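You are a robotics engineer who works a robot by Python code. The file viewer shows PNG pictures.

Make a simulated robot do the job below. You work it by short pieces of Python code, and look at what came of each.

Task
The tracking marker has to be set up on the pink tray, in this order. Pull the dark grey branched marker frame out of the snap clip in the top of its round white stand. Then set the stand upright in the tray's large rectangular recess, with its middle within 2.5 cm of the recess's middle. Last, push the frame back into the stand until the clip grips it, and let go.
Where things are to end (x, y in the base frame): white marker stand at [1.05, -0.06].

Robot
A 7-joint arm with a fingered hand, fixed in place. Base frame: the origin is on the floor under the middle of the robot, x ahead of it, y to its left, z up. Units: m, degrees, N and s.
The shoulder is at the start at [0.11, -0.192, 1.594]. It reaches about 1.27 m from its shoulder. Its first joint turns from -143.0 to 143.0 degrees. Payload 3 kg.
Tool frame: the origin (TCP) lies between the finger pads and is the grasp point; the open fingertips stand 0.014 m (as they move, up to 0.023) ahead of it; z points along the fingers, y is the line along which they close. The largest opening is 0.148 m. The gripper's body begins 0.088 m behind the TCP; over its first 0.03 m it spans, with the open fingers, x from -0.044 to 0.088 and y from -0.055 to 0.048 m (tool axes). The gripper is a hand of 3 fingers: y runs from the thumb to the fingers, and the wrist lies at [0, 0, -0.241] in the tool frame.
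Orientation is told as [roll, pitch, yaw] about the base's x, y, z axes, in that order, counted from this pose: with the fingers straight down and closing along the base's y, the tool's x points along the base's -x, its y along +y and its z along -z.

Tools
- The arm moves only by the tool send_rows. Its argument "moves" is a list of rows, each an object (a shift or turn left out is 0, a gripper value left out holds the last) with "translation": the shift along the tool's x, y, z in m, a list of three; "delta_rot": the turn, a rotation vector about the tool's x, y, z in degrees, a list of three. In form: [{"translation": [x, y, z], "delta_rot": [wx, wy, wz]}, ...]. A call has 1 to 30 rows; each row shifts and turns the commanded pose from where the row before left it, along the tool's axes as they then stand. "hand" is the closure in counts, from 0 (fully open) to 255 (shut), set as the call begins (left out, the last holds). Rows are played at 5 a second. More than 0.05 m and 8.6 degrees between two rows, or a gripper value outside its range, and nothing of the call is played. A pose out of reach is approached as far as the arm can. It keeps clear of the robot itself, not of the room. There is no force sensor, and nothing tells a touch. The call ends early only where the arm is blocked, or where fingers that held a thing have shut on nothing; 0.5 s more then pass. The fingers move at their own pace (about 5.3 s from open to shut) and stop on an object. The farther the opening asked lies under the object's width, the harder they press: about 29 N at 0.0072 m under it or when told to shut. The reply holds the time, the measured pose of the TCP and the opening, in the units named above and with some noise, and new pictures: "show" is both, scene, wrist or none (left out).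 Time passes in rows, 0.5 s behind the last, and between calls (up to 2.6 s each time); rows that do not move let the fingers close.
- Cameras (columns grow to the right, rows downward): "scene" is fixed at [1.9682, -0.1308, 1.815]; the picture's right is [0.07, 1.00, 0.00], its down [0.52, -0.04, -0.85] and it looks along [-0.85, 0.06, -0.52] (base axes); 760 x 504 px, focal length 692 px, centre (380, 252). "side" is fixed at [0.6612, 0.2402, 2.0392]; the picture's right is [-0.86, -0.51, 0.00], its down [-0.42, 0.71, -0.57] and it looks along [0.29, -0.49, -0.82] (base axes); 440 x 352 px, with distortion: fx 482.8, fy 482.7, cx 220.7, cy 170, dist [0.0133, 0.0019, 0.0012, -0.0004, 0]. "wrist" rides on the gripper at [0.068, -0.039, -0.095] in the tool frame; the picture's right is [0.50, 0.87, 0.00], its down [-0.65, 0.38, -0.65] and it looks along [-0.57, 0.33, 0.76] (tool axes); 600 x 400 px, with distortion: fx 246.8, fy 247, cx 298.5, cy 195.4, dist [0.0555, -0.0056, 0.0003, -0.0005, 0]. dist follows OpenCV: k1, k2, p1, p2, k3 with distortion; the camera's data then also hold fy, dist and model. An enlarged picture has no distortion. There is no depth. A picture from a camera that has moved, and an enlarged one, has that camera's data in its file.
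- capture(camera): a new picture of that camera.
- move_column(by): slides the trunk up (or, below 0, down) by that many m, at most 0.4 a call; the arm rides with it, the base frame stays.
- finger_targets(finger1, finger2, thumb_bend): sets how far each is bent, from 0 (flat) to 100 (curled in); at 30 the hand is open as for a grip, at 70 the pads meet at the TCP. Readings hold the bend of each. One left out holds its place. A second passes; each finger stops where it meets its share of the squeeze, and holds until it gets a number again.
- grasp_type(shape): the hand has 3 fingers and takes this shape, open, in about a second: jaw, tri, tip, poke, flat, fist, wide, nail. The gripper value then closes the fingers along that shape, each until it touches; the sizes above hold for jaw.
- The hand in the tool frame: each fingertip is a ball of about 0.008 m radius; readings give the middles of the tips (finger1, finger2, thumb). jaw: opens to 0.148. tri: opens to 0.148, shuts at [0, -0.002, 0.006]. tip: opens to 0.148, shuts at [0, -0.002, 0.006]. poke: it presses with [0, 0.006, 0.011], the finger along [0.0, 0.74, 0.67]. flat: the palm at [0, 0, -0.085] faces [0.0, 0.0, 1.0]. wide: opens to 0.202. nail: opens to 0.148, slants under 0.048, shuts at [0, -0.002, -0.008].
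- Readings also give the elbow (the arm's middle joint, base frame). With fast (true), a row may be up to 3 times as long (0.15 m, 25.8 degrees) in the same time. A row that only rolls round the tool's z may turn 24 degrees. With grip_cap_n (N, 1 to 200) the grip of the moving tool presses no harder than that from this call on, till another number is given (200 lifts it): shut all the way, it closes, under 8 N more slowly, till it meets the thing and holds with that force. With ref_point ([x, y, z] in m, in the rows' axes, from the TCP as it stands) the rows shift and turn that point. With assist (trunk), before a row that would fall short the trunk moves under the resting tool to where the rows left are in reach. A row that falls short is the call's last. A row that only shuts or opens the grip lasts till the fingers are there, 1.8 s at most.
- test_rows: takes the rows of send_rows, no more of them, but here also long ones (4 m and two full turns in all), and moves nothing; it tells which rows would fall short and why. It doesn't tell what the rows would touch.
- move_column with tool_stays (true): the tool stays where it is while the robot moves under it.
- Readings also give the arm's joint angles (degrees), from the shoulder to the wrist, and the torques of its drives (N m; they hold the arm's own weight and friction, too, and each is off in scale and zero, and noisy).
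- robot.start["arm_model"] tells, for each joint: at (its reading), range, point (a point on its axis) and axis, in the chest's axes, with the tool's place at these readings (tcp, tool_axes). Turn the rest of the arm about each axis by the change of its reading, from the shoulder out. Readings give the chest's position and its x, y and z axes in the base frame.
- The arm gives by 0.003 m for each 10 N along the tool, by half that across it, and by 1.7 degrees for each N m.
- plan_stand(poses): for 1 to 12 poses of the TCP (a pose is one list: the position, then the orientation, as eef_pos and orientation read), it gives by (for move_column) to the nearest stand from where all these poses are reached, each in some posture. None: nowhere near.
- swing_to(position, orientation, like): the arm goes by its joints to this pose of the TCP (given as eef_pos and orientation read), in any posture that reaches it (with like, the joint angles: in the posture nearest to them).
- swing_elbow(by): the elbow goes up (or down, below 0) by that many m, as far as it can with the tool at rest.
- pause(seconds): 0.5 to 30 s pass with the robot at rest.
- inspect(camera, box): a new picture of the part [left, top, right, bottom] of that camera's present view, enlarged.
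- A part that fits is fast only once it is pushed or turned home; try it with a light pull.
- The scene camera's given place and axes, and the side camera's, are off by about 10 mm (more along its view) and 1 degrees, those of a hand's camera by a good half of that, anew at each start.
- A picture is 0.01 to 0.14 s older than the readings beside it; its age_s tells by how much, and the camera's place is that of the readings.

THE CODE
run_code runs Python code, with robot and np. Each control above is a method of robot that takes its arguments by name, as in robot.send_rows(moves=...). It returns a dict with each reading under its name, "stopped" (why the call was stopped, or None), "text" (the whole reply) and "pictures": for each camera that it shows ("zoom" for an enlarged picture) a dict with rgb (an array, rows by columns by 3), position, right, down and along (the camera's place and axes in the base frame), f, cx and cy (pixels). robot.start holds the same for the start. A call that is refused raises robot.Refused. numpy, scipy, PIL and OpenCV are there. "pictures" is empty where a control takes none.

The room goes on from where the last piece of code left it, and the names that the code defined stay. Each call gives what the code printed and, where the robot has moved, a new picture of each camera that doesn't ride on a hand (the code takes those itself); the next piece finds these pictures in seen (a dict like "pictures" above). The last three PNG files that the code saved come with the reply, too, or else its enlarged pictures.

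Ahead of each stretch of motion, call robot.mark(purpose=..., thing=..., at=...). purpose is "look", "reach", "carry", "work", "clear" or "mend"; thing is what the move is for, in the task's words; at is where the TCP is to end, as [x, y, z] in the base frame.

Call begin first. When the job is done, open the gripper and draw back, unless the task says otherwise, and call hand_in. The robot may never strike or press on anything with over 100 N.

Request:
begin()

```text
The code runs in /workdir/runs/start0.
clock: 0.0
eef_pos: [0.6678, 0.3506, 1.3383]
orientation: [0.0, 0.1, 0.0]
finger_gap: 0.1477
shape: jaw
bend: [30.0, 30.0, 30.0]
fingertips: [[0.0709, 0.0413, 0.0061], [-0.0708, 0.0411, 0.0058], [0.0006, -0.0823, 0.0061]]
joint angles: [-9.2, 37.2, -22.0, 3.2, 16.9, -39.2, -30.8]
joint torques: [-1.02, 18.65, 3.8, 4.55, -0.28, -0.22, 0.36]
elbow: [0.5317, 0.1281, 1.5921]
trunk travel left (down, up): [-0.711, 0.179]
chest position: [0.0038, -0.0011, 1.5081]
chest axes: [[1.0, -0.0002, -0.0019], [0.0002, 1.0, 0.0], [0.0019, 0.0, 1.0]]
at 0 s; pictures: scene, side
```

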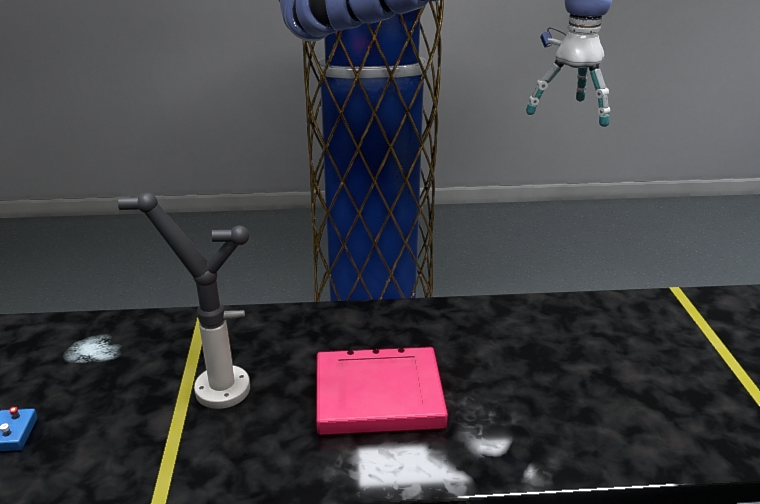

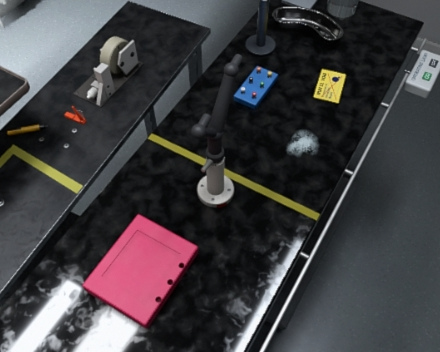

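```python
from PIL import Image
import json
print({k:v for k,v in robot.start.items() if k not in('pictures','text')})
for k,p in robot.start['pictures'].items():
    print(k,{a:b for a,b in p.items() if a!='rgb'})
def save(p,n): Image.fromarray(np.asarray(p['rgb']).astype('uint8')).save(n)
z1=robot.inspect(camera='scene',box=[90,180,290,420])['pictures']['zoom']; save(z1,'z1.png')
z2=robot.inspect(camera='side',box=[150,45,290,215])['pictures']['zoom']; save(z2,'z2.png')
z3=robot.inspect(camera='scene',box=[300,330,470,450])['pictures']['zoom']; save(z3,'z3.png')
for z in (z1,z2,z3): print(z['rgb'].shape,{a:b for a,b in z.items() if a!='rgb'})
```

```text
{'stopped': None, 'clock': 0.0, 'eef_pos': [0.6678, 0.3506, 1.3383], 'orientation': [0.0, 0.1, 0.0], 'finger_gap': 0.1477, 'shape': 'jaw', 'bend': [30.0, 30.0, 30.0], 'fingertips': [[0.0709, 0.0413, 0.0061], [-0.0708, 0.0411, 0.0058], [0.0006, -0.0823, 0.0061]], 'joint angles': [-9.2, 37.2, -22.0, 3.2, 16.9, -39.2, -30.8], 'joint torques': [-1.02, 18.65, 3.8, 4.55, -0.28, -0.22, 0.36], 'elbow': [0.5317, 0.1281, 1.5921], 'trunk travel left (down, up)': [-0.711, 0.179], 'chest position': [0.0038, -0.0011, 1.5081], 'chest axes': [[1.0, -0.0002, -0.0019], [0.0002, 1.0, 0.0], [0.0019, 0.0, 1.0]], 'arm_model': {'at': [-9.15, 37.24, -22.05, 3.21, 16.87, -39.24, -30.8], 'range': [[-141.0, 141.0], [-24.0, 37.0], [-36.0, 36.0], [-17.0, 37.0], [-164.0, 164.0], [-39.0, 39.0], [-172.0, 172.0]], 'point': [[0.1069, -0.1921, 0.0853], [0.2304, -0.1722, -0.0841], [0.3662, -0.1201, -0.0271], [0.5297, 0.1293, 0.082], [0.5656, 0.1898, 0.1191], [0.6622, 0.3515, 0.0734], [0.6624, 0.3515, 0.0134]], 'axis': [[0.0019, 0.0, -1.0], [0.4773, -2.9618, 0.0008], [0.734, 0.1178, -1.8567], [3.0081, -2.4247, 1.0354], [0.4522, 0.7602, 0.4665], [2.5764,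 -1.5368, 0.0069], [0.0028, 0.0003, -1.0]], 'slides': [False, False, False, False, False, False, False], 'tcp': [0.6629, 0.3515, -0.1673], 'tool_axes': [[-1.0, 0.0003, -0.0028], [0.0003, 1.0, 0.0003], [0.0028, 0.0003, -1.0]]}}
scene {'position': array([ 1.9682, -0.1308,  1.815 ]), 'right': array([0.0676, 0.9977, 0.    ]), 'down': array([ 0.5202, -0.0353, -0.8533]), 'along': array([-0.8514,  0.0577, -0.5214]), 'f': 692.4, 'cx': 380.0, 'cy': 252.0, 'age_s': 0.085}
wrist {'position': array([0.6021, 0.3114, 1.4343]), 'right': array([-0.4997,  0.8662,  0.0022]), 'down': array([0.6569, 0.3773, 0.6528]), 'along': array([ 0.5646,  0.3277, -0.7576]), 'f': 246.8, 'cx': 298.5, 'cy': 195.4, 'fy': 247.0, 'dist': array([ 0.0555, -0.0056,  0.0003, -0.0005,  0.    ]), 'model': 'radial', 'age_s': 0.106}
side {'position': array([0.6612, 0.2402, 2.0392]), 'right': array([-0.8616, -0.5076,  0.    ]), 'down': array([-0.4177,  0.709 , -0.5682]), 'along': array([ 0.2884, -0.4896, -0.8229]), 'f': 482.8, 'cx': 220.7, 'cy': 170.0, 'fy': 482.7, 'dist': array([ 0.0133,  0.0019,  0.0012, -0.0004,  0.    ]), 'model': 'radial', 'age_s': 0.083}
(504, 760, 3) {'position': array([ 1.9682, -0.1308,  1.815 ]), 'right': array([0.0676, 0.9977, 0.    ]), 'down': array([ 0.5202, -0.0353, -0.8533]), 'along': array([-0.8514,  0.0577, -0.5214]), 'f': 1454.0, 'cx': 779.0, 'cy': 151.2, 'age_s': 0.085}
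(351, 440, 3) {'position': array([0.6612, 0.2402, 2.0392]), 'right': array([-0.8616, -0.5076,  0.    ]), 'down': array([-0.4177,  0.709 , -0.5682]), 'along': array([ 0.2884, -0.4896, -0.8229]), 'f': 995.8, 'cx': 221.3, 'cy': 257.8, 'age_s': 0.083}
(504, 760, 3) {'position': array([ 1.9682, -0.1308,  1.815 ]), 'right': array([0.0676, 0.9977, 0.    ]), 'down': array([ 0.5202, -0.0353, -0.8533]), 'along': array([-0.8514,  0.0577, -0.5214]), 'f': 2907.9, 'cx': 359.0, 'cy': -327.6, 'age_s': 0.085}
at 0 s; pictures: z1.png, z2.png, z3.png
```

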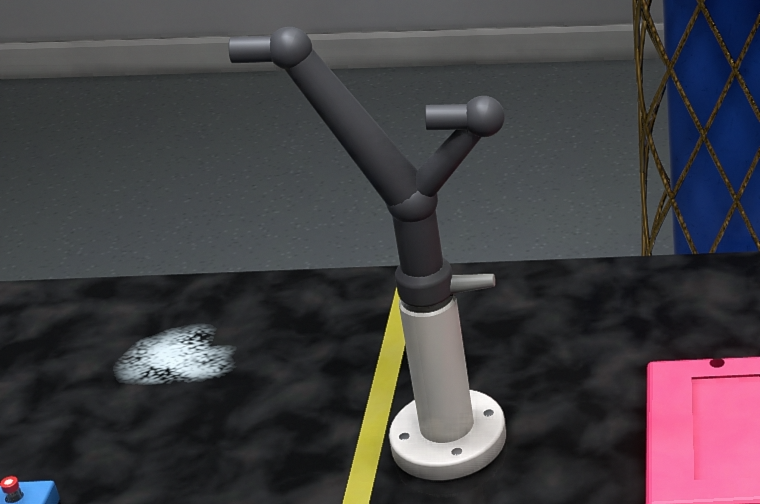

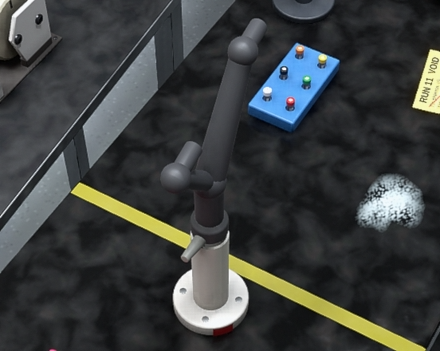

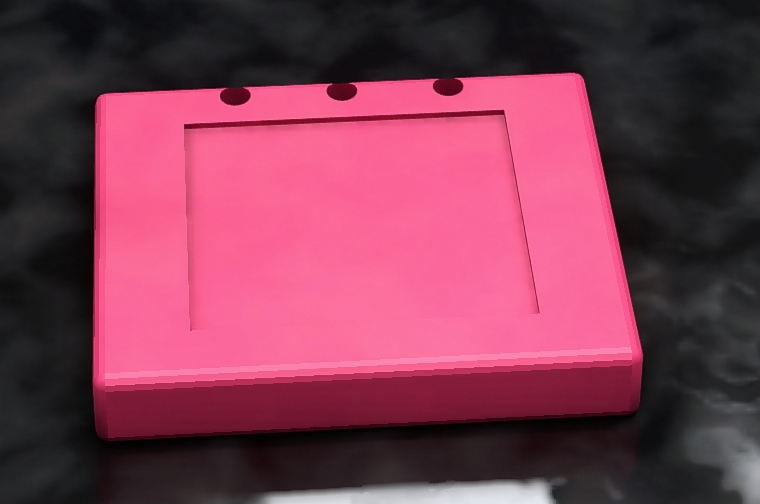

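```python
def zoom(cam,box,n=None,up=1):
    z=robot.inspect(camera=cam,box=box)['pictures']['zoom']
    if n:
        im=Image.fromarray(np.asarray(z['rgb']).astype('uint8'))
        if up!=1: im=im.resize((im.width*up,im.height*up),Image.LANCZOS)
        im.save(n)
    return z
za=zoom('scene',[155,265,282,349],'z1.png')
zb=zoom('side',[180,148,253,207],'z2.png',2)
w=robot.capture(camera='wrist')['pictures']['wrist']; save(w,'z3.png')
for z in (za,zb): print(z['rgb'].shape,{a:b for a,b in z.items() if a!='rgb'})
```

```text
(504, 760, 3) {'position': array([ 1.9682, -0.1308,  1.815 ]), 'right': array([0.0676, 0.9977, 0.    ]), 'down': array([ 0.5202, -0.0353, -0.8533]), 'along': array([-0.8514,  0.0577, -0.5214]), 'f': 4143.3, 'cx': 1346.5, 'cy': -77.1, 'age_s': 0.085}
(351, 440, 3) {'position': array([0.6612, 0.2402, 2.0392]), 'right': array([-0.8616, -0.5076,  0.    ]), 'down': array([-0.4177,  0.709 , -0.5682]), 'along': array([ 0.2884, -0.4896, -0.8229]), 'f': 2871.0, 'cx': 244.8, 'cy': 130.8, 'age_s': 0.083}
at 0 s; pictures: z1.png, z2.png, z3.png
```

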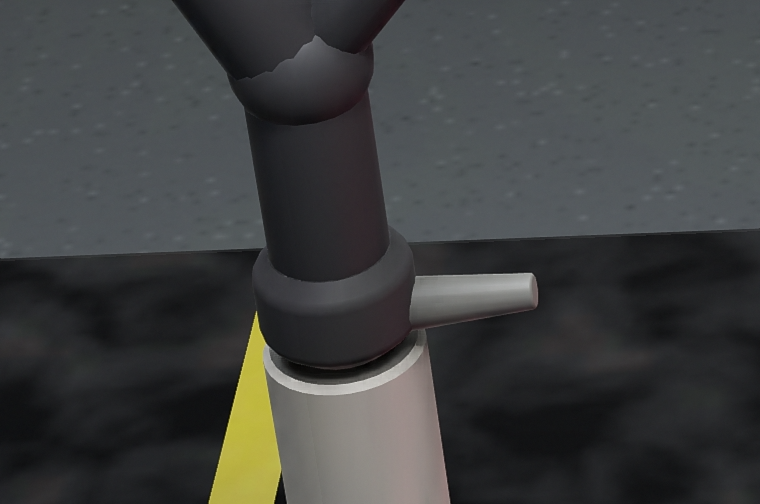

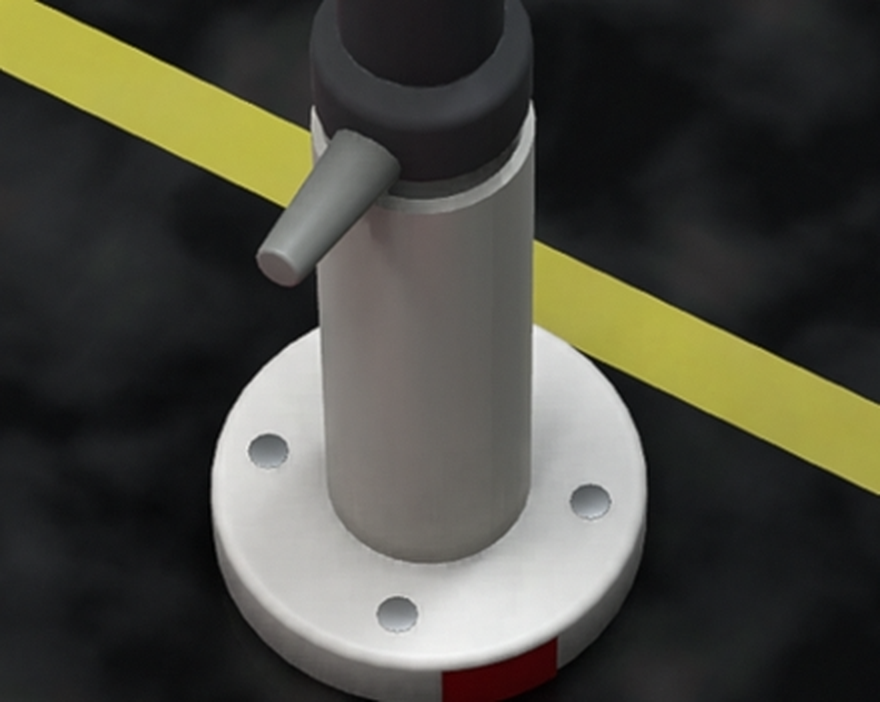

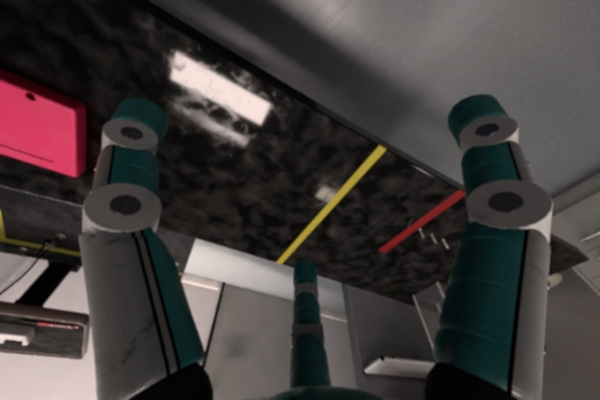

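```python
zc=zoom('scene',[110,185,262,286],'z1.png')
zd=zoom('side',[170,48,280,138],'z2.png',2)
ze=zoom('side',[70,205,220,330],'z3.png',2)
for z in (zc,zd,ze): print(z['rgb'].shape,{a:b for a,b in z.items() if a in('f','cx','cy')})
```

```text
(504, 760, 3) {'f': 3455.0, 'cx': 1348.1, 'cy': 334.3}
(351, 440, 3) {'f': 1880.4, 'cx': 203.1, 'cy': 475.2}
(351, 440, 3) {'f': 1358.0, 'cx': 432.4, 'cy': -98.2}
at 0 s; pictures: z1.png, z2.png, z3.png
```

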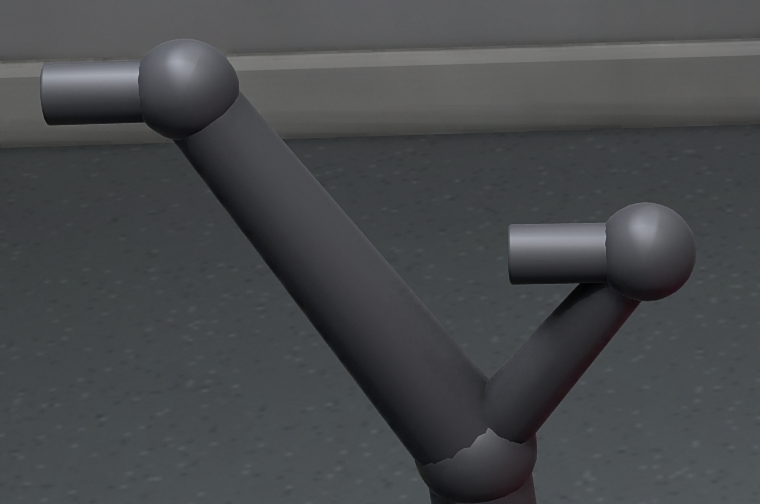

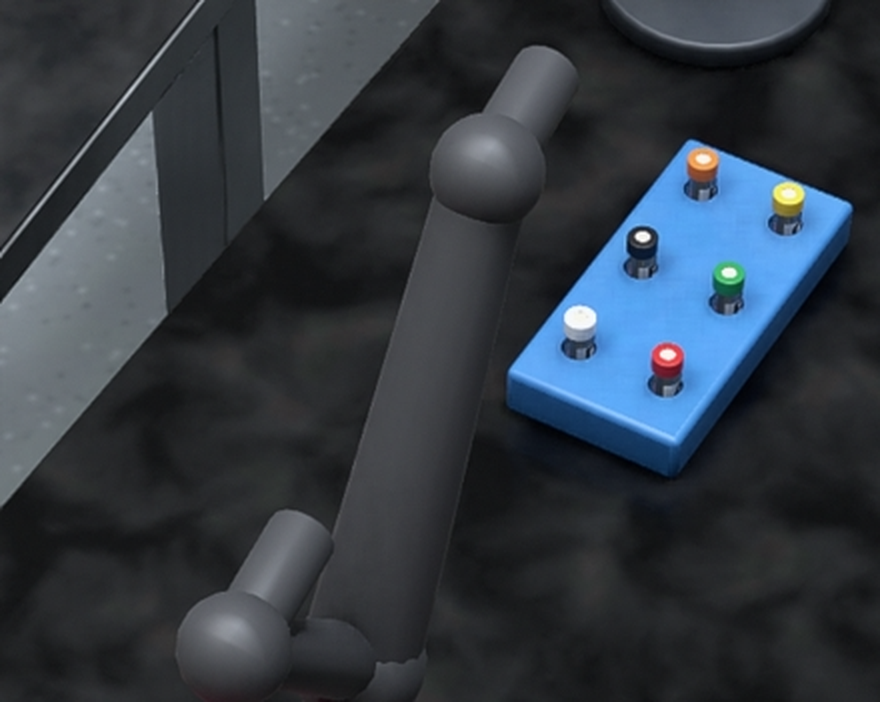

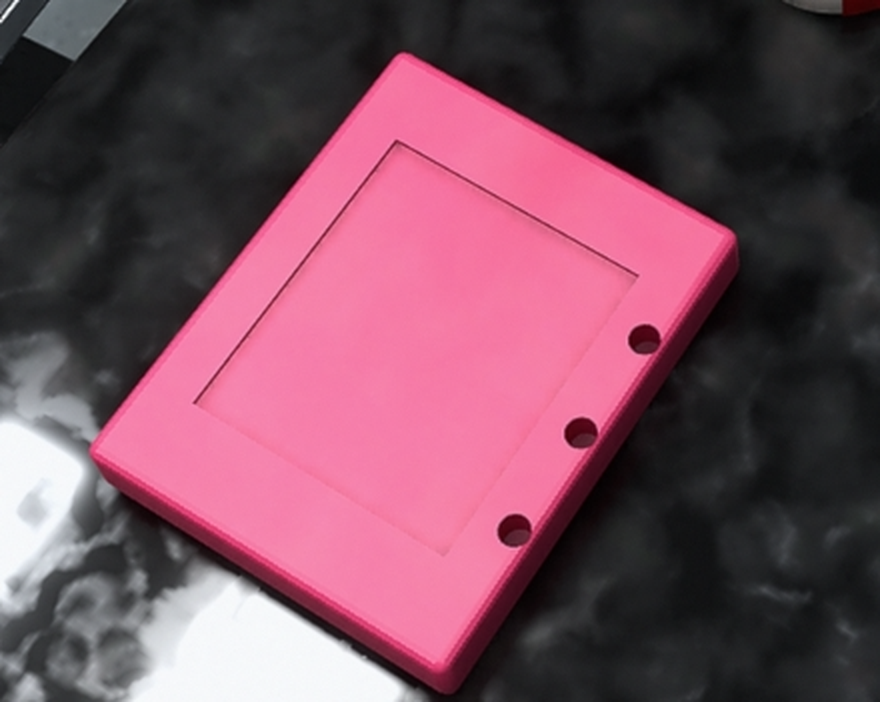

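```python
zf=zoom('scene',[470,0,680,140],'z1.png')
zg=zoom('scene',[155,330,282,414],'z2.png')
zh=zoom('side',[175,110,248,169],'z3.png',2)
for z in (zf,zg,zh): print(z['rgb'].shape,{a:b for a,b in z.items() if a in('f','cx','cy')})
```

```text
(504, 760, 3) {'f': 2492.5, 'cx': -322.0, 'cy': 907.2}
(504, 760, 3) {'f': 4143.3, 'cx': 1346.5, 'cy': -466.1}
(351, 440, 3) {'f': 2866.9, 'cx': 274.4, 'cy': 356.5}
at 0 s; pictures: z1.png, z2.png, z3.png
```

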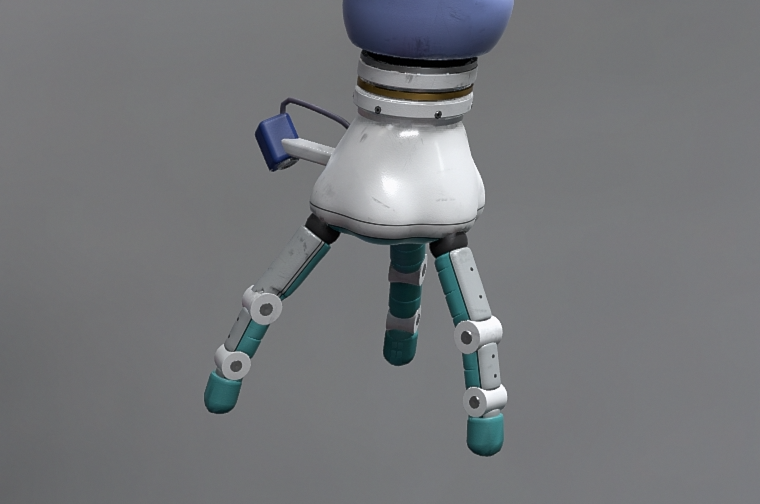

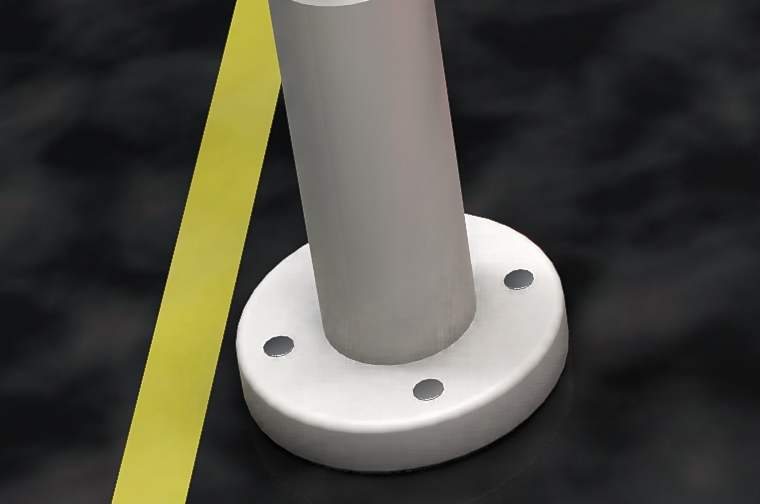

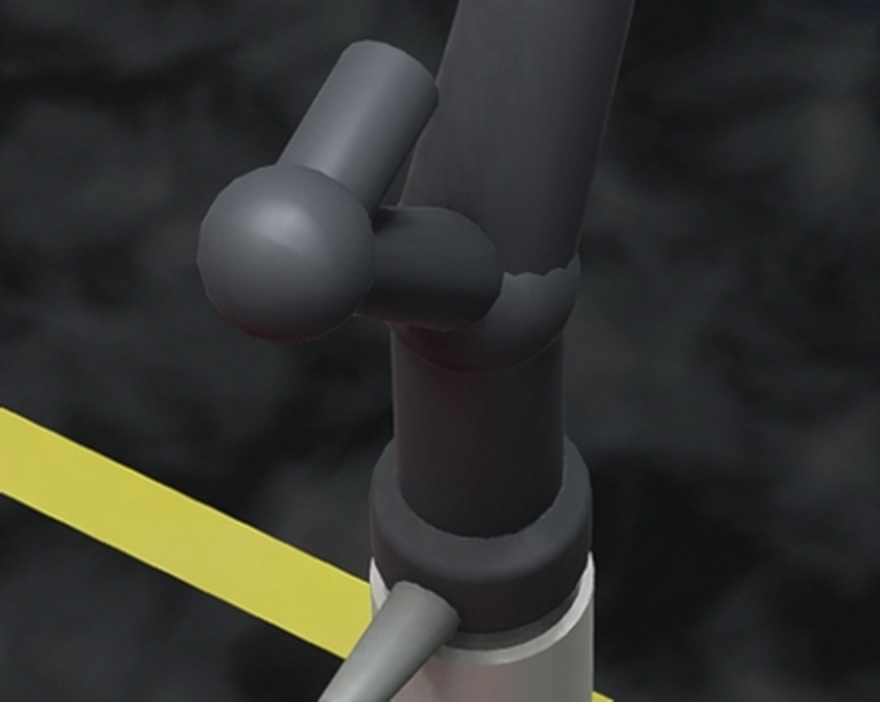

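```python
import cv2
from scipy.spatial.transform import Rotation as Rot
from scipy.optimize import least_squares
np.set_printoptions(precision=4,suppress=True,linewidth=150)
def ray(p,u,v,up=1):
    u/=up; v/=up
    x=(u-p['cx'])/p['f']; y=(v-p['cy'])/p.get('fy',p['f'])
    if 'dist' in p and p['dist'] is not None:
        K=np.array([[p['f'],0,p['cx']],[0,p.get('fy',p['f']),p['cy']],[0,0,1]])
        x,y=cv2.undistortPoints(np.array([[[u,v]]],float),K,np.array(p['dist'],float))[0,0]
    d=x*np.array(p['right'])+y*np.array(p['down'])+np.array(p['along'])
    return np.array(p['position'],float),d/np.linalg.norm(d)
def tri(*rs):
    A=np.zeros((3,3));b=np.zeros(3)
    for o,d in rs:
        M=np.eye(3)-np.outer(d,d);A+=M;b+=M@o
    X=np.linalg.solve(A,b)
    return X,[np.linalg.norm(np.cross(X-o,d)) for o,d in rs]
def onz(r,z):
    o,d=r; return o+d*(z-o[2])/d[2]
M={
'ballL':((zc,188.5,88.5,1),(zd,487.5,168,2)),
'ballS':((zc,647,251,1),(zh,286,253,2)),
'junc':((zc,476,447,1),(zh,483,273,2)),
'pintip':((za,534,291,1),(zb,279,267,2)),
'pegL':((zc,43,94,1),(zd,549,70,2)),
'pegS':((zc,511,254,1),(zh,391,80,2)),
'rec_nearR':((z3,184,124.5,1),(ze,639,276,2)),
'rec_nearL':((z3,504,110,1),(ze,447,556,2)),
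'rec_farL':((z3,539,313,1),(ze,193,403,2)),
'rec_farR':((z3,190,331,1),(ze,396,140,2)),
'hole1':((z3,235,96,1),(ze,645,339,2)),
'hole2':((z3,342,91.5,1),(ze,581,433,2)),
'hole3':((z3,448,86.5,1),(ze,514,530,2)),
'sh1':((zg,428,389.5,1),(zb,268,451,2)),
'sh2':((zg,518.5,279.5,1),(zb,397,614,2)),
}
for k,(a,b) in M.items():
    X,e=tri(ray(*a),ray(*b)); print(k,X,np.round(e,4))
R0=np.diag([-1.,1,-1])
def Rof(o): return Rot.from_euler('xyz',o,degrees=True).as_matrix()@R0
def oof(R): return Rot.from_matrix(R@R0.T).as_euler('xyz',degrees=True)
def proj(p,X):
    d=np.array(X)-p['position']; z=d@p['along']
    return np.stack([p['cx']+p['f']*(d@p['right'])/z,p['cy']+p.get('fy',p['f'])*(d@p['down'])/z],-1)
s=robot.start
for t in s['fingertips']:
    X=np.array(s['eef_pos'])+Rof(s['orientation'])@t; print(X,proj(zf,X))
```

```text
ballL [ 1.0195 -0.4142  1.3328] [0.0035 0.0035]
ballS [ 1.0189 -0.2826  1.2706] [0.0046 0.0046]
junc [ 1.0176 -0.3452  1.1992] [0.0044 0.0044]
pintip [ 1.0183 -0.2906  1.1192] [0.0047 0.0047]
pegL [ 1.0236 -0.4555  1.334 ] [0.0042 0.0042]
pegS [ 1.0228 -0.3238  1.2731] [0.0048 0.0048]
rec_nearR [ 0.9889 -0.1357  0.9858] [0.0053 0.0053]
rec_nearL [0.9881 0.0042 0.986 ] [0.005 0.005]
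rec_farL [1.1145 0.0046 0.9866] [0.0053 0.0053]
rec_farR [ 1.115  -0.1355  0.9859] [0.0051 0.0051]
hole1 [ 0.9712 -0.113   0.9858] [0.0052 0.0052]
hole2 [ 0.9711 -0.0656  0.9858] [0.0053 0.0053]
hole3 [ 0.9712 -0.0184  0.9863] [0.0055 0.0055]
sh1 [ 1.0521 -0.3326  0.9701] [0.005 0.005]
sh2 [ 1.0058 -0.3112  0.97  ] [0.005 0.005]
[0.5969 0.3919 1.3323] [415.4126 356.9927]
[0.7386 0.3917 1.3324] [499.9861 445.2259]
[0.6672 0.2683 1.3322] [237.3427 404.3483]
at 0 s; pictures: none, as the robot has not moved
```

```python
P=robot.start['pictures']
for n,uv in dict(edge1=(0,314),edge2=(760,285),far1=(460,498),far2=(675,486),smudge=(92,349),rack1=(37,415),rack2=(22,450)).items():
    print('scene',n,onz(ray(P['scene'],*uv),0.953))
for n,uv in dict(edge1=(322,215),edge2=(245,350),far1=(148,136),far2=(0,300),smudge=(303,143),rack1=(253,108),rack2=(233,101),note=(338,103)).items():
    print('side',n,onz(ray(P['side'],*uv),0.953))
Rh=np.array([[0,0,1],[0,-1,0],[1,0,0.]])  # columns x,y,z : x up, y -Y, z +X
Rh2=np.array([[0,0,1],[0,1,0],[-1,0,0.]])
Rd=Rof([0,0,180])
print(oof(Rh),oof(Rh2),Rof(oof(Rh)))
for nm,(RH,RD) in dict(camup=(Rh,Rd),camdown=(Rh2,R0)).items():
    poses=[[0.9,-0.355,1.165,*oof(RH)],[1.01,-0.355,1.165,*oof(RH)],[1.01,-0.355,1.26,*oof(RH)],[0.92,-0.5,0.98,*oof(RD)],[1.018,-0.344,1.08,*oof(RD)],[1.018,-0.344,1.16,*oof(RD)],[1.05,-0.06,1.11,*oof(RD)],[1.05,-0.06,1.18,*oof(RD)],[1.04,-0.07,1.19,*oof(RH)],[1.04,-0.07,1.28,*oof(RH)]]
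    poses=[[float(a) for a in p] for p in poses]
    print(nm,robot.plan_stand(poses=poses)['text'])
```

```text
scene edge1 [ 0.7542 -0.8417  0.953 ]
scene edge2 [0.7574 0.7948 0.953 ]
scene far1 [1.2795 0.0369 0.953 ]
scene far2 [1.2797 0.3704 0.953 ]
scene smudge [ 0.8833 -0.618   0.953 ]
scene rack1 [ 1.0583 -0.6617  0.953 ]
scene rack2 [ 1.1375 -0.6581  0.953 ]
side edge1 [ 0.7466 -0.4172  0.953 ]
side edge2 [ 0.7556 -0.024   0.953 ]
side far1 [ 1.2821 -0.4024  0.953 ]
side far2 [1.2945 0.1634 0.953 ]
side smudge [ 0.8876 -0.6053  0.953 ]
side rack1 [ 1.0732 -0.6501  0.953 ]
side rack2 [ 1.1389 -0.6443  0.953 ]
side note [ 0.8614 -0.7982  0.953 ]
solution.py:74: UserWarning: Gimbal lock detected. Setting third angle to zero since it is not possible to uniquely determine all angles.
[180.  90.   0.] [  0. -90.   0.] [[-0.  0.  1.]
 [ 0. -1.  0.]
 [ 1.  0.  0.]]
camup by: None
camdown by: None
at 0 s; pictures: scene, side
```

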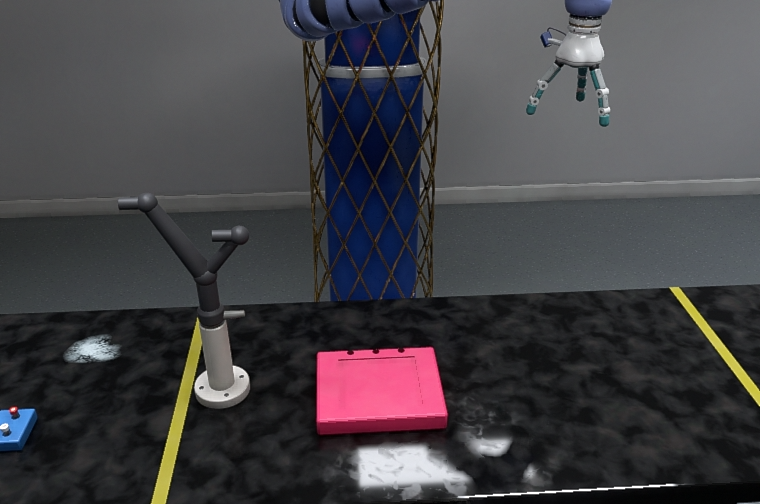

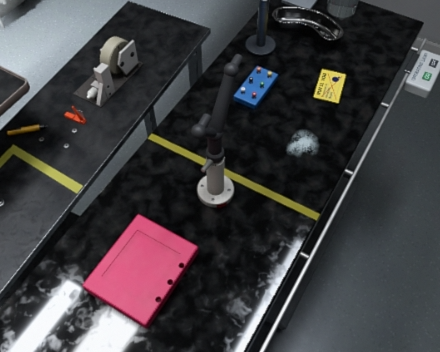

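```python
import warnings; warnings.filterwarnings('ignore')
def ps(*pr):
    r=robot.plan_stand(poses=[[float(a) for a in (*p,*oof(R))] for p,R in pr]); return r.get('by')
def Ry(a): return Rot.from_euler('y',a,degrees=True).as_matrix()
def Rz(a): return Rot.from_euler('z',a,degrees=True).as_matrix()
def Rx(a): return Rot.from_euler('x',a,degrees=True).as_matrix()
import time
t=time.time()
for p,R,n in [([0.9,-0.355,1.165],Rh,'h'),([1.01,-0.355,1.165],Rh,'h'),([1.01,-0.355,1.26],Rh,'h'),([0.92,-0.5,0.98],Rd,'d'),([0.86,-0.5,0.98],Rd,'d'),([1.018,-0.344,1.08],Rd,'d'),([1.018,-0.344,1.16],Rd,'d'),([1.05,-0.06,1.11],Rd,'d'),([1.05,-0.06,1.18],Rd,'d'),([1.04,-0.07,1.19],Rh,'h'),([1.04,-0.07,1.28],Rh,'h'),([0.95,-0.07,1.19],Rh,'h')]:
    print(p,n,ps((p,R)),round(time.time()-t,1))
```

```text
[0.9, -0.355, 1.165] h 0.0 0.1
[1.01, -0.355, 1.165] h 0.0 0.2
[1.01, -0.355, 1.26] h 0.0 0.3
[0.92, -0.5, 0.98] d None 0.4
[0.86, -0.5, 0.98] d -0.3 0.5
[1.018, -0.344, 1.08] d None 0.8
[1.018, -0.344, 1.16] d None 0.9
[1.05, -0.06, 1.11] d None 1.0
[1.05, -0.06, 1.18] d None 1.1
[1.04, -0.07, 1.19] h 0.0 1.2
[1.04, -0.07, 1.28] h 0.0 1.3
[0.95, -0.07, 1.19] h 0.0 1.4
at 0 s; pictures: scene, side
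```

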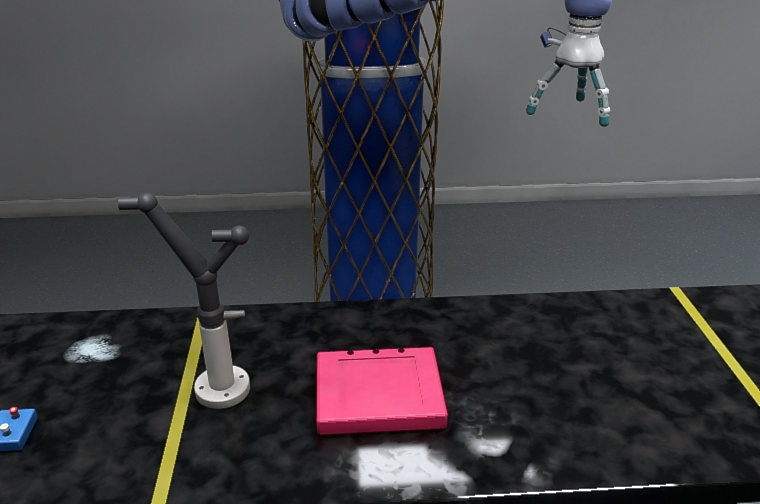

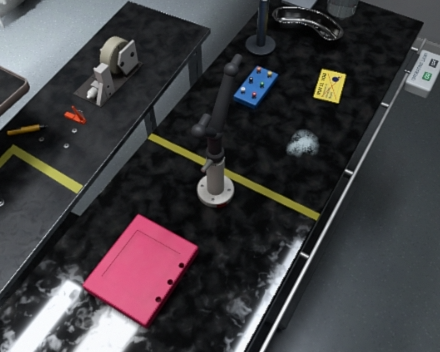

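```python
AM=robot.start['arm_model']; q0=np.array(AM['at']); LIM=np.array(AM['range'])
CH=np.array(robot.start['chest position']); CA=np.array(robot.start['chest axes']).T
def fk(q,dz=0,pts=False):
    R=np.eye(3);t=np.zeros(3);out=[]
    for i in range(7):
        p=np.array(AM['point'][i]); out.append(R@p+t)
        Ri=Rot.from_rotvec(np.array(AM['axis'][i])*np.radians(q[i]-q0[i])).as_matrix()
        t=R@(p-Ri@p)+t; R=R@Ri
    p=CA@(R@np.array(AM['tcp'])+t)+CH+[0,0,dz]; RR=CA@R@np.array(AM['tool_axes']).T
    if pts: return np.array(out)@CA.T+CH+[0,0,dz]
    return p,RR
def ik(p,R,qi,dz=0,w=2e-4):
    sc=np.linalg.norm(AM['axis'],axis=1)
    def f(q):
        a,B=fk(q,dz); return np.r_[a-p,0.3*Rot.from_matrix(B@R.T).as_rotvec(),w*np.radians(q-qi)*sc*10]
    r=least_squares(f,np.clip(qi,LIM[:,0]+.01,LIM[:,1]-.01),bounds=(LIM[:,0],LIM[:,1]))
    return r.x,np.linalg.norm(r.fun[:6])
print(fk(q0,0,True))
for y in (-0.52,-0.45,-0.3,-0.2,0.0,0.15):
    print(y,[(x,ps(([x,y,0.98],Rd),([x,y,1.05],Rd))) for x in (0.78,0.8,0.82,0.84,0.86,0.88,0.9,0.92)])
for p in ([0.92,-0.355,1.06],[1.01,-0.355,1.06],[1.04,-0.07,1.09],[0.95,-0.07,1.09]):
    print(p,[ps((p,Ry(a)@Rh)) for a in (0,10,20,30,45,60)])
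```

```text
[[ 0.1108 -0.1932  1.5932]
 [ 0.234  -0.1733  1.4236]
 [ 0.3699 -0.1213  1.4803]
 [ 0.5337  0.1281  1.5891]
 [ 0.5697  0.1886  1.6261]
 [ 0.6662  0.3503  1.5802]
 [ 0.6663  0.3503  1.5202]]
-0.52 [(0.78, -0.1), (0.8, -0.1), (0.82, -0.1), (0.84, -0.2), (0.86, -0.3), (0.88, -0.2), (0.9, None), (0.92, None)]
-0.45 [(0.78, 0.0), (0.8, 0.0), (0.82, -0.1), (0.84, -0.1), (0.86, -0.2), (0.88, -0.2), (0.9, -0.2), (0.92, None)]
-0.3 [(0.78, 0.1), (0.8, 0.1), (0.82, 0.0), (0.84, 0.0), (0.86, -0.1), (0.88, -0.1), (0.9, -0.2), (0.92, -0.3)]
-0.2 [(0.78, 0.1), (0.8, 0.1), (0.82, 0.0), (0.84, 0.0), (0.86, -0.1), (0.88, -0.1), (0.9, -0.2), (0.92, -0.2)]
0.0 [(0.78, 0.1), (0.8, 0.0), (0.82, 0.0), (0.84, -0.1), (0.86, -0.1), (0.88, -0.2), (0.9, -0.3), (0.92, -0.2)]
0.15 [(0.78, -0.1), (0.8, -0.1), (0.82, -0.2), (0.84, -0.2), (0.86, -0.3), (0.88, -0.2), (0.9, None), (0.92, None)]
[0.92, -0.355, 1.06] [0.0, 0.0, 0.0, 0.0, 0.0, 0.0]
[1.01, -0.355, 1.06] [-0.1, -0.1, 0.0, 0.0, -0.1, -0.2]
[1.04, -0.07, 1.09] [-0.1, -0.1, -0.1, 0.0, -0.1, -0.2]
[0.95, -0.07, 1.09] [0.0, 0.0, 0.0, 0.0, 0.0, 0.0]
at 0 s; pictures: scene, side
```

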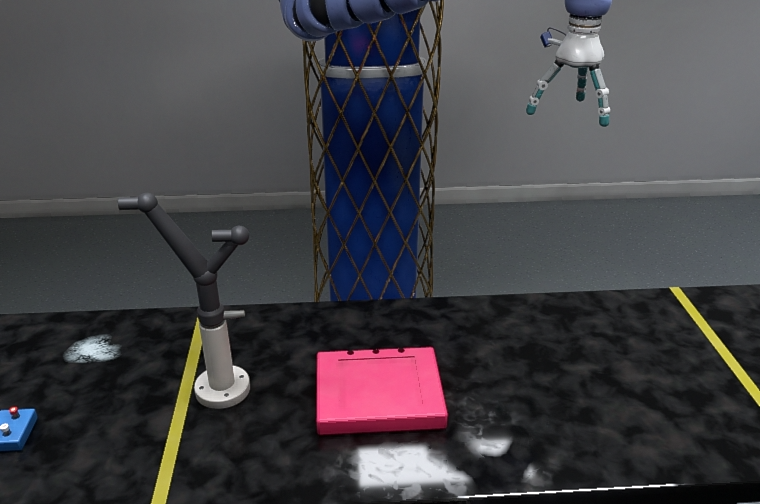

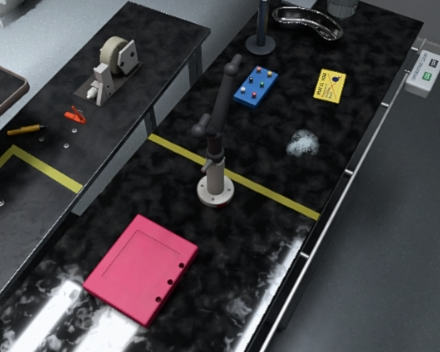

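```python
def interp(pa,Ra,pb,Rb,ds=0.04,da=7):
    pa=np.array(pa,float);pb=np.array(pb,float)
    rv=Rot.from_matrix(Rb@Ra.T).as_rotvec()
    n=int(max(1,np.ceil(np.linalg.norm(pb-pa)/ds),np.ceil(np.degrees(np.linalg.norm(rv))/da)))
    return [(pa+(pb-pa)*i/n,Rot.from_rotvec(rv*i/n).as_matrix()@Ra) for i in range(1,n+1)]
rng=np.random.default_rng(0)
for dz in (-0.15,-0.25,-0.35):
    print('dz',dz)
    for p,R in [([0.88,-0.355,1.165],Rh),([1.01,-0.355,1.165],Rh),([1.01,-0.355,1.25],Rh),([0.85,-0.5,0.98],Rd),([0.85,-0.5,1.07],Rd),([0.93,-0.355,1.06],Rh),([1.01,-0.355,1.06],Rh),([1.04,-0.07,1.09],Rh),([1.04,-0.07,1.27],Rh)]:
        sols=[]
        for k in range(10):
            qi=LIM.mean(1)+(LIM[:,1]-LIM[:,0])*rng.uniform(-.35,.35,7); qi[0]*=.2
            q,e=ik(np.array(p),R,qi,dz,w=2e-5)
            if e<1e-3: sols.append(q)
        sols.sort(key=lambda q:q[2])
        print(p,len(sols))
        for q in sols[::3]: print('     ',np.round(q),np.round(fk(q,dz,True)[3],2))
```

```text
dz -0.15
[0.88, -0.355, 1.165] 7
      [   7.   13.    9.   21. -149.   12. -102.] [ 0.53 -0.31  0.93]
      [-12.  36.  24. -16. -44.  18. 103.] [ 0.61 -0.3   1.41]
      [ -28.    4.   36.   15. -103.    0.  -99.] [ 0.42 -0.34  1.03]
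[1.01, -0.355, 1.165] 10
      [ 57.  12. -36.  22.  -2. -20.  40.] [ 0.55 -0.25  1.08]
      [ 47.  13. -29.  25.   2. -23.  49.] [ 0.57 -0.25  1.04]
      [  6.  16.  15.  27.  32. -22.  98.] [ 0.56 -0.37  1.02]
      [-19.  16.  36.  16.  73. -13.  71.] [ 0.51 -0.34  1.13]
[1.01, -0.355, 1.25] 9
      [ 36.  18. -20.  28.   2. -28.  67.] [ 0.62 -0.27  1.06]
      [ -8.  37.  15. -11. -43.  10. 118.] [ 0.64 -0.25  1.45]
      [-12.  19.  32.  22.  52. -19.  95.] [ 0.54 -0.37  1.14]
[0.85, -0.5, 0.98] 7
      [ 58.  26. -26.   9. -10. -39.  79.] [ 0.6  -0.45  1.23]
      [ 24.  33.   1.  -3.  -0. -29.  65.] [ 0.66 -0.41  1.37]
      [  8.  31.  12.  -0.  -2. -31.  57.] [ 0.65 -0.37  1.33]
[0.85, -0.5, 1.07] 3
      [ 58.  31. -24.   6.   3. -39.  82.] [ 0.59 -0.46  1.32]
[0.93, -0.355, 1.06] 3
      [ 61.   3. -36.  25.  13. -23.  11.] [ 0.49 -0.19  1.03]
[1.01, -0.355, 1.06] 9
      [ 70.  21. -36.   2.  -0.   0.  63.] [ 0.55 -0.41  1.18]
      [ 32.  13. -11.  26.  20. -20.  63.] [ 0.55 -0.29  0.94]
      [-12.  14.  30.  11. 108. -10.  25.] [ 0.51 -0.36  1.06]
[1.04, -0.07, 1.09] 10
      [ 29.  13. -34.  19. -35. -11.  69.] [ 0.54 -0.06  1.08]
      [ 41.  15. -28.   8.  66.   2. -12.] [ 0.59 -0.22  1.06]
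      [ 13.  14. -22.  24. -22. -16.  72.] [ 0.56 -0.04  1.01]
      [ -48.   18.   22.    6.  -75.   -3. -172.] [0.56 0.02 1.08]
[1.04, -0.07, 1.27] 9
      [ 26.  19. -36.  21. -44. -19.  78.] [ 0.57 -0.05  1.16]
      [ 32.  19. -27.   9. 119.   6. -57.] [ 0.62 -0.17  1.11]
      [ -48.   22.   26.    4. -132.    1. -119.] [ 0.58 -0.    1.15]
dz -0.25
[0.88, -0.355, 1.165] 4
      [ 43.  14. -36.  34. -16. -34.  40.] [ 0.57 -0.16  1.01]
      [  0.  17.  36.  33.  52. -24. 131.] [ 0.44 -0.47  1.04]
[1.01, -0.355, 1.165] 10
      [ 69.  18. -36.   3. 126.  -0. -69.] [ 0.54 -0.4   1.05]
      [ 13.  20.   9.  29.  29. -27.  96.] [ 0.61 -0.38  0.96]
      [-17.  20.  36.  19.  60. -17.  85.] [ 0.53 -0.35  1.07]
      [-17.  20.  36.  19.  61. -17.  85.] [ 0.53 -0.35  1.07]
[1.01, -0.355, 1.25] 9
      [ 71.  26. -36.   1. 129.   0. -50.] [ 0.55 -0.44  1.15]
      [ 37.  22. -22.  28.  -3. -30.  73.] [ 0.64 -0.29  1.03]
      [-29.  37.  26.  -5. -86.   7. 158.] [ 0.6  -0.17  1.32]
[0.85, -0.5, 0.98] 5
      [ 35.  36.  -8.  -3.   5. -31.  70.] [ 0.63 -0.42  1.33]
      [ -0.  32.  18.   6.  -3. -39.  53.] [ 0.64 -0.35  1.23]
[0.85, -0.5, 1.07] 5
      [ 52.  36. -18.   3.  12. -39.  79.] [ 0.6  -0.45  1.32]
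      [  6.  35.  13.   3.  -8. -39.  56.] [ 0.64 -0.36  1.32]
[0.93, -0.355, 1.06] 9
      [ 51.   8. -36.  29.  -1. -27.  31.] [ 0.53 -0.18  0.96]
      [ 50.   9. -35.  29.  -1. -27.  32.] [ 0.53 -0.18  0.95]
      [ -23.   10.   28.   14. -109.    4. -114.] [ 0.49 -0.29  0.91]
[1.01, -0.355, 1.06] 10
      [ 71.  27. -36.   1.  33.   0.  48.] [ 0.55 -0.44  1.16]
      [ 73.  19. -34.   3.  69.  -3. -11.] [ 0.53 -0.45  1.04]
      [  8.  34.   4. -12. -24.  13. 107.] [ 0.68 -0.28  1.29]
      [-19.  16.  36.  15.  75. -12.  68.] [ 0.51 -0.34  1.03]
[1.04, -0.07, 1.09] 10
      [ 27.  15. -36.  21. -41. -15.  73.] [ 0.55 -0.05  1.02]
      [ 34.  16. -27.   9. 104.   3. -47.] [ 0.6  -0.18  0.97]
      [ -35.   17.   21.    8. -164.    1.  -81.] [ 0.58 -0.09  0.95]
      [-55.  26.  36.  -8. 156. -14. -59.] [ 0.55 -0.04  1.14]
[1.04, -0.07, 1.27] 10
      [ 27.  24. -36.  20. -46. -22.  88.] [ 0.59 -0.07  1.12]
      [ 44.  34. -31.  -1. 103.   6.  -3.] [ 0.62 -0.26  1.26]
      [-21.  24.  13.  26.   4. -29.  98.] [ 0.66 -0.1   1.05]
      [ -45.   25.   25.    5. -149.    3. -110.] [ 0.6  -0.01  1.12]
dz -0.35
[0.88, -0.355, 1.165] 8
      [  50.   17.  -35.   18.  163.   16. -115.] [ 0.58 -0.25  0.93]
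      [ 26.  22.   1.  36.  33. -39. 107.] [ 0.63 -0.43  0.92]
      [ -26.   17.   36.   15. -115.   12. -106.] [ 0.53 -0.29  0.94]
[1.01, -0.355, 1.165] 9
      [ 72.  37. -33.  -2.  90.  -2.  19.] [ 0.53 -0.45  1.2 ]
      [-30.  37.  26.  -5. -91.   7. 163.] [ 0.6  -0.17  1.22]
      [-10.  24.  31.  22.  51. -23.  92.] [ 0.57 -0.36  1.  ]
[1.01, -0.355, 1.25] 8
      [ 72.  37. -35.  -3. 144.  -2. -34.] [ 0.53 -0.44  1.19]
      [   8.   26.    4.   13. -157.   14. -106.] [ 0.69 -0.29  1.01]
      [-18.  28.  33.  18.  50. -24.  77.] [ 0.58 -0.31  1.08]
[0.85, -0.5, 0.98] 3
      [ 15.  37.   7.  -0.  -5. -37.  61.] [ 0.63 -0.38  1.26]
[0.85, -0.5, 1.07] 0
[0.93, -0.355, 1.06] 7
      [ -15.   15.   26.   16. -126.    9. -105.] [ 0.55 -0.3   0.85]
      [ -34.   14.   36.   11.  -95.    7. -125.] [ 0.52 -0.24  0.9 ]
      [-41.  36.  36.  -5. -79.  10. 148.] [ 0.56 -0.17  1.18]
[1.01, -0.355, 1.06] 10
      [ 69.  18. -36.   3. 127.  -0. -72.] [ 0.54 -0.39  0.94]
      [ 73.  29. -35.   0.  75.  -1.  11.] [ 0.54 -0.47  1.08]
      [   9.   19.    3.   15. -153.   10. -111.] [ 0.64 -0.28  0.85]
      [-17.  20.  36.  19.  61. -17.  85.] [ 0.53 -0.35  0.97]
[1.04, -0.07, 1.09] 9
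      [ 26.  20. -36.  21. -45. -20.  80.] [ 0.57 -0.05  0.97]
      [ 44.  31. -32.  -1.  86.   6.   7.] [ 0.63 -0.26  1.12]
      [ -1.  21. -10.  28. -19. -27.  83.] [ 0.64 -0.04  0.89]
[1.04, -0.07, 1.27] 8
      [ 25.  29. -32.  20. -39. -26.  95.] [ 0.63 -0.09  1.08]
      [ 27.  29. -23.   7. 141.  10. -57.] [ 0.67 -0.19  1.08]
      [ -41.   30.   23.    4. -161.    5. -107.] [ 0.62 -0.02  1.09]
at 0 s; pictures: none, as the robot has not moved
```

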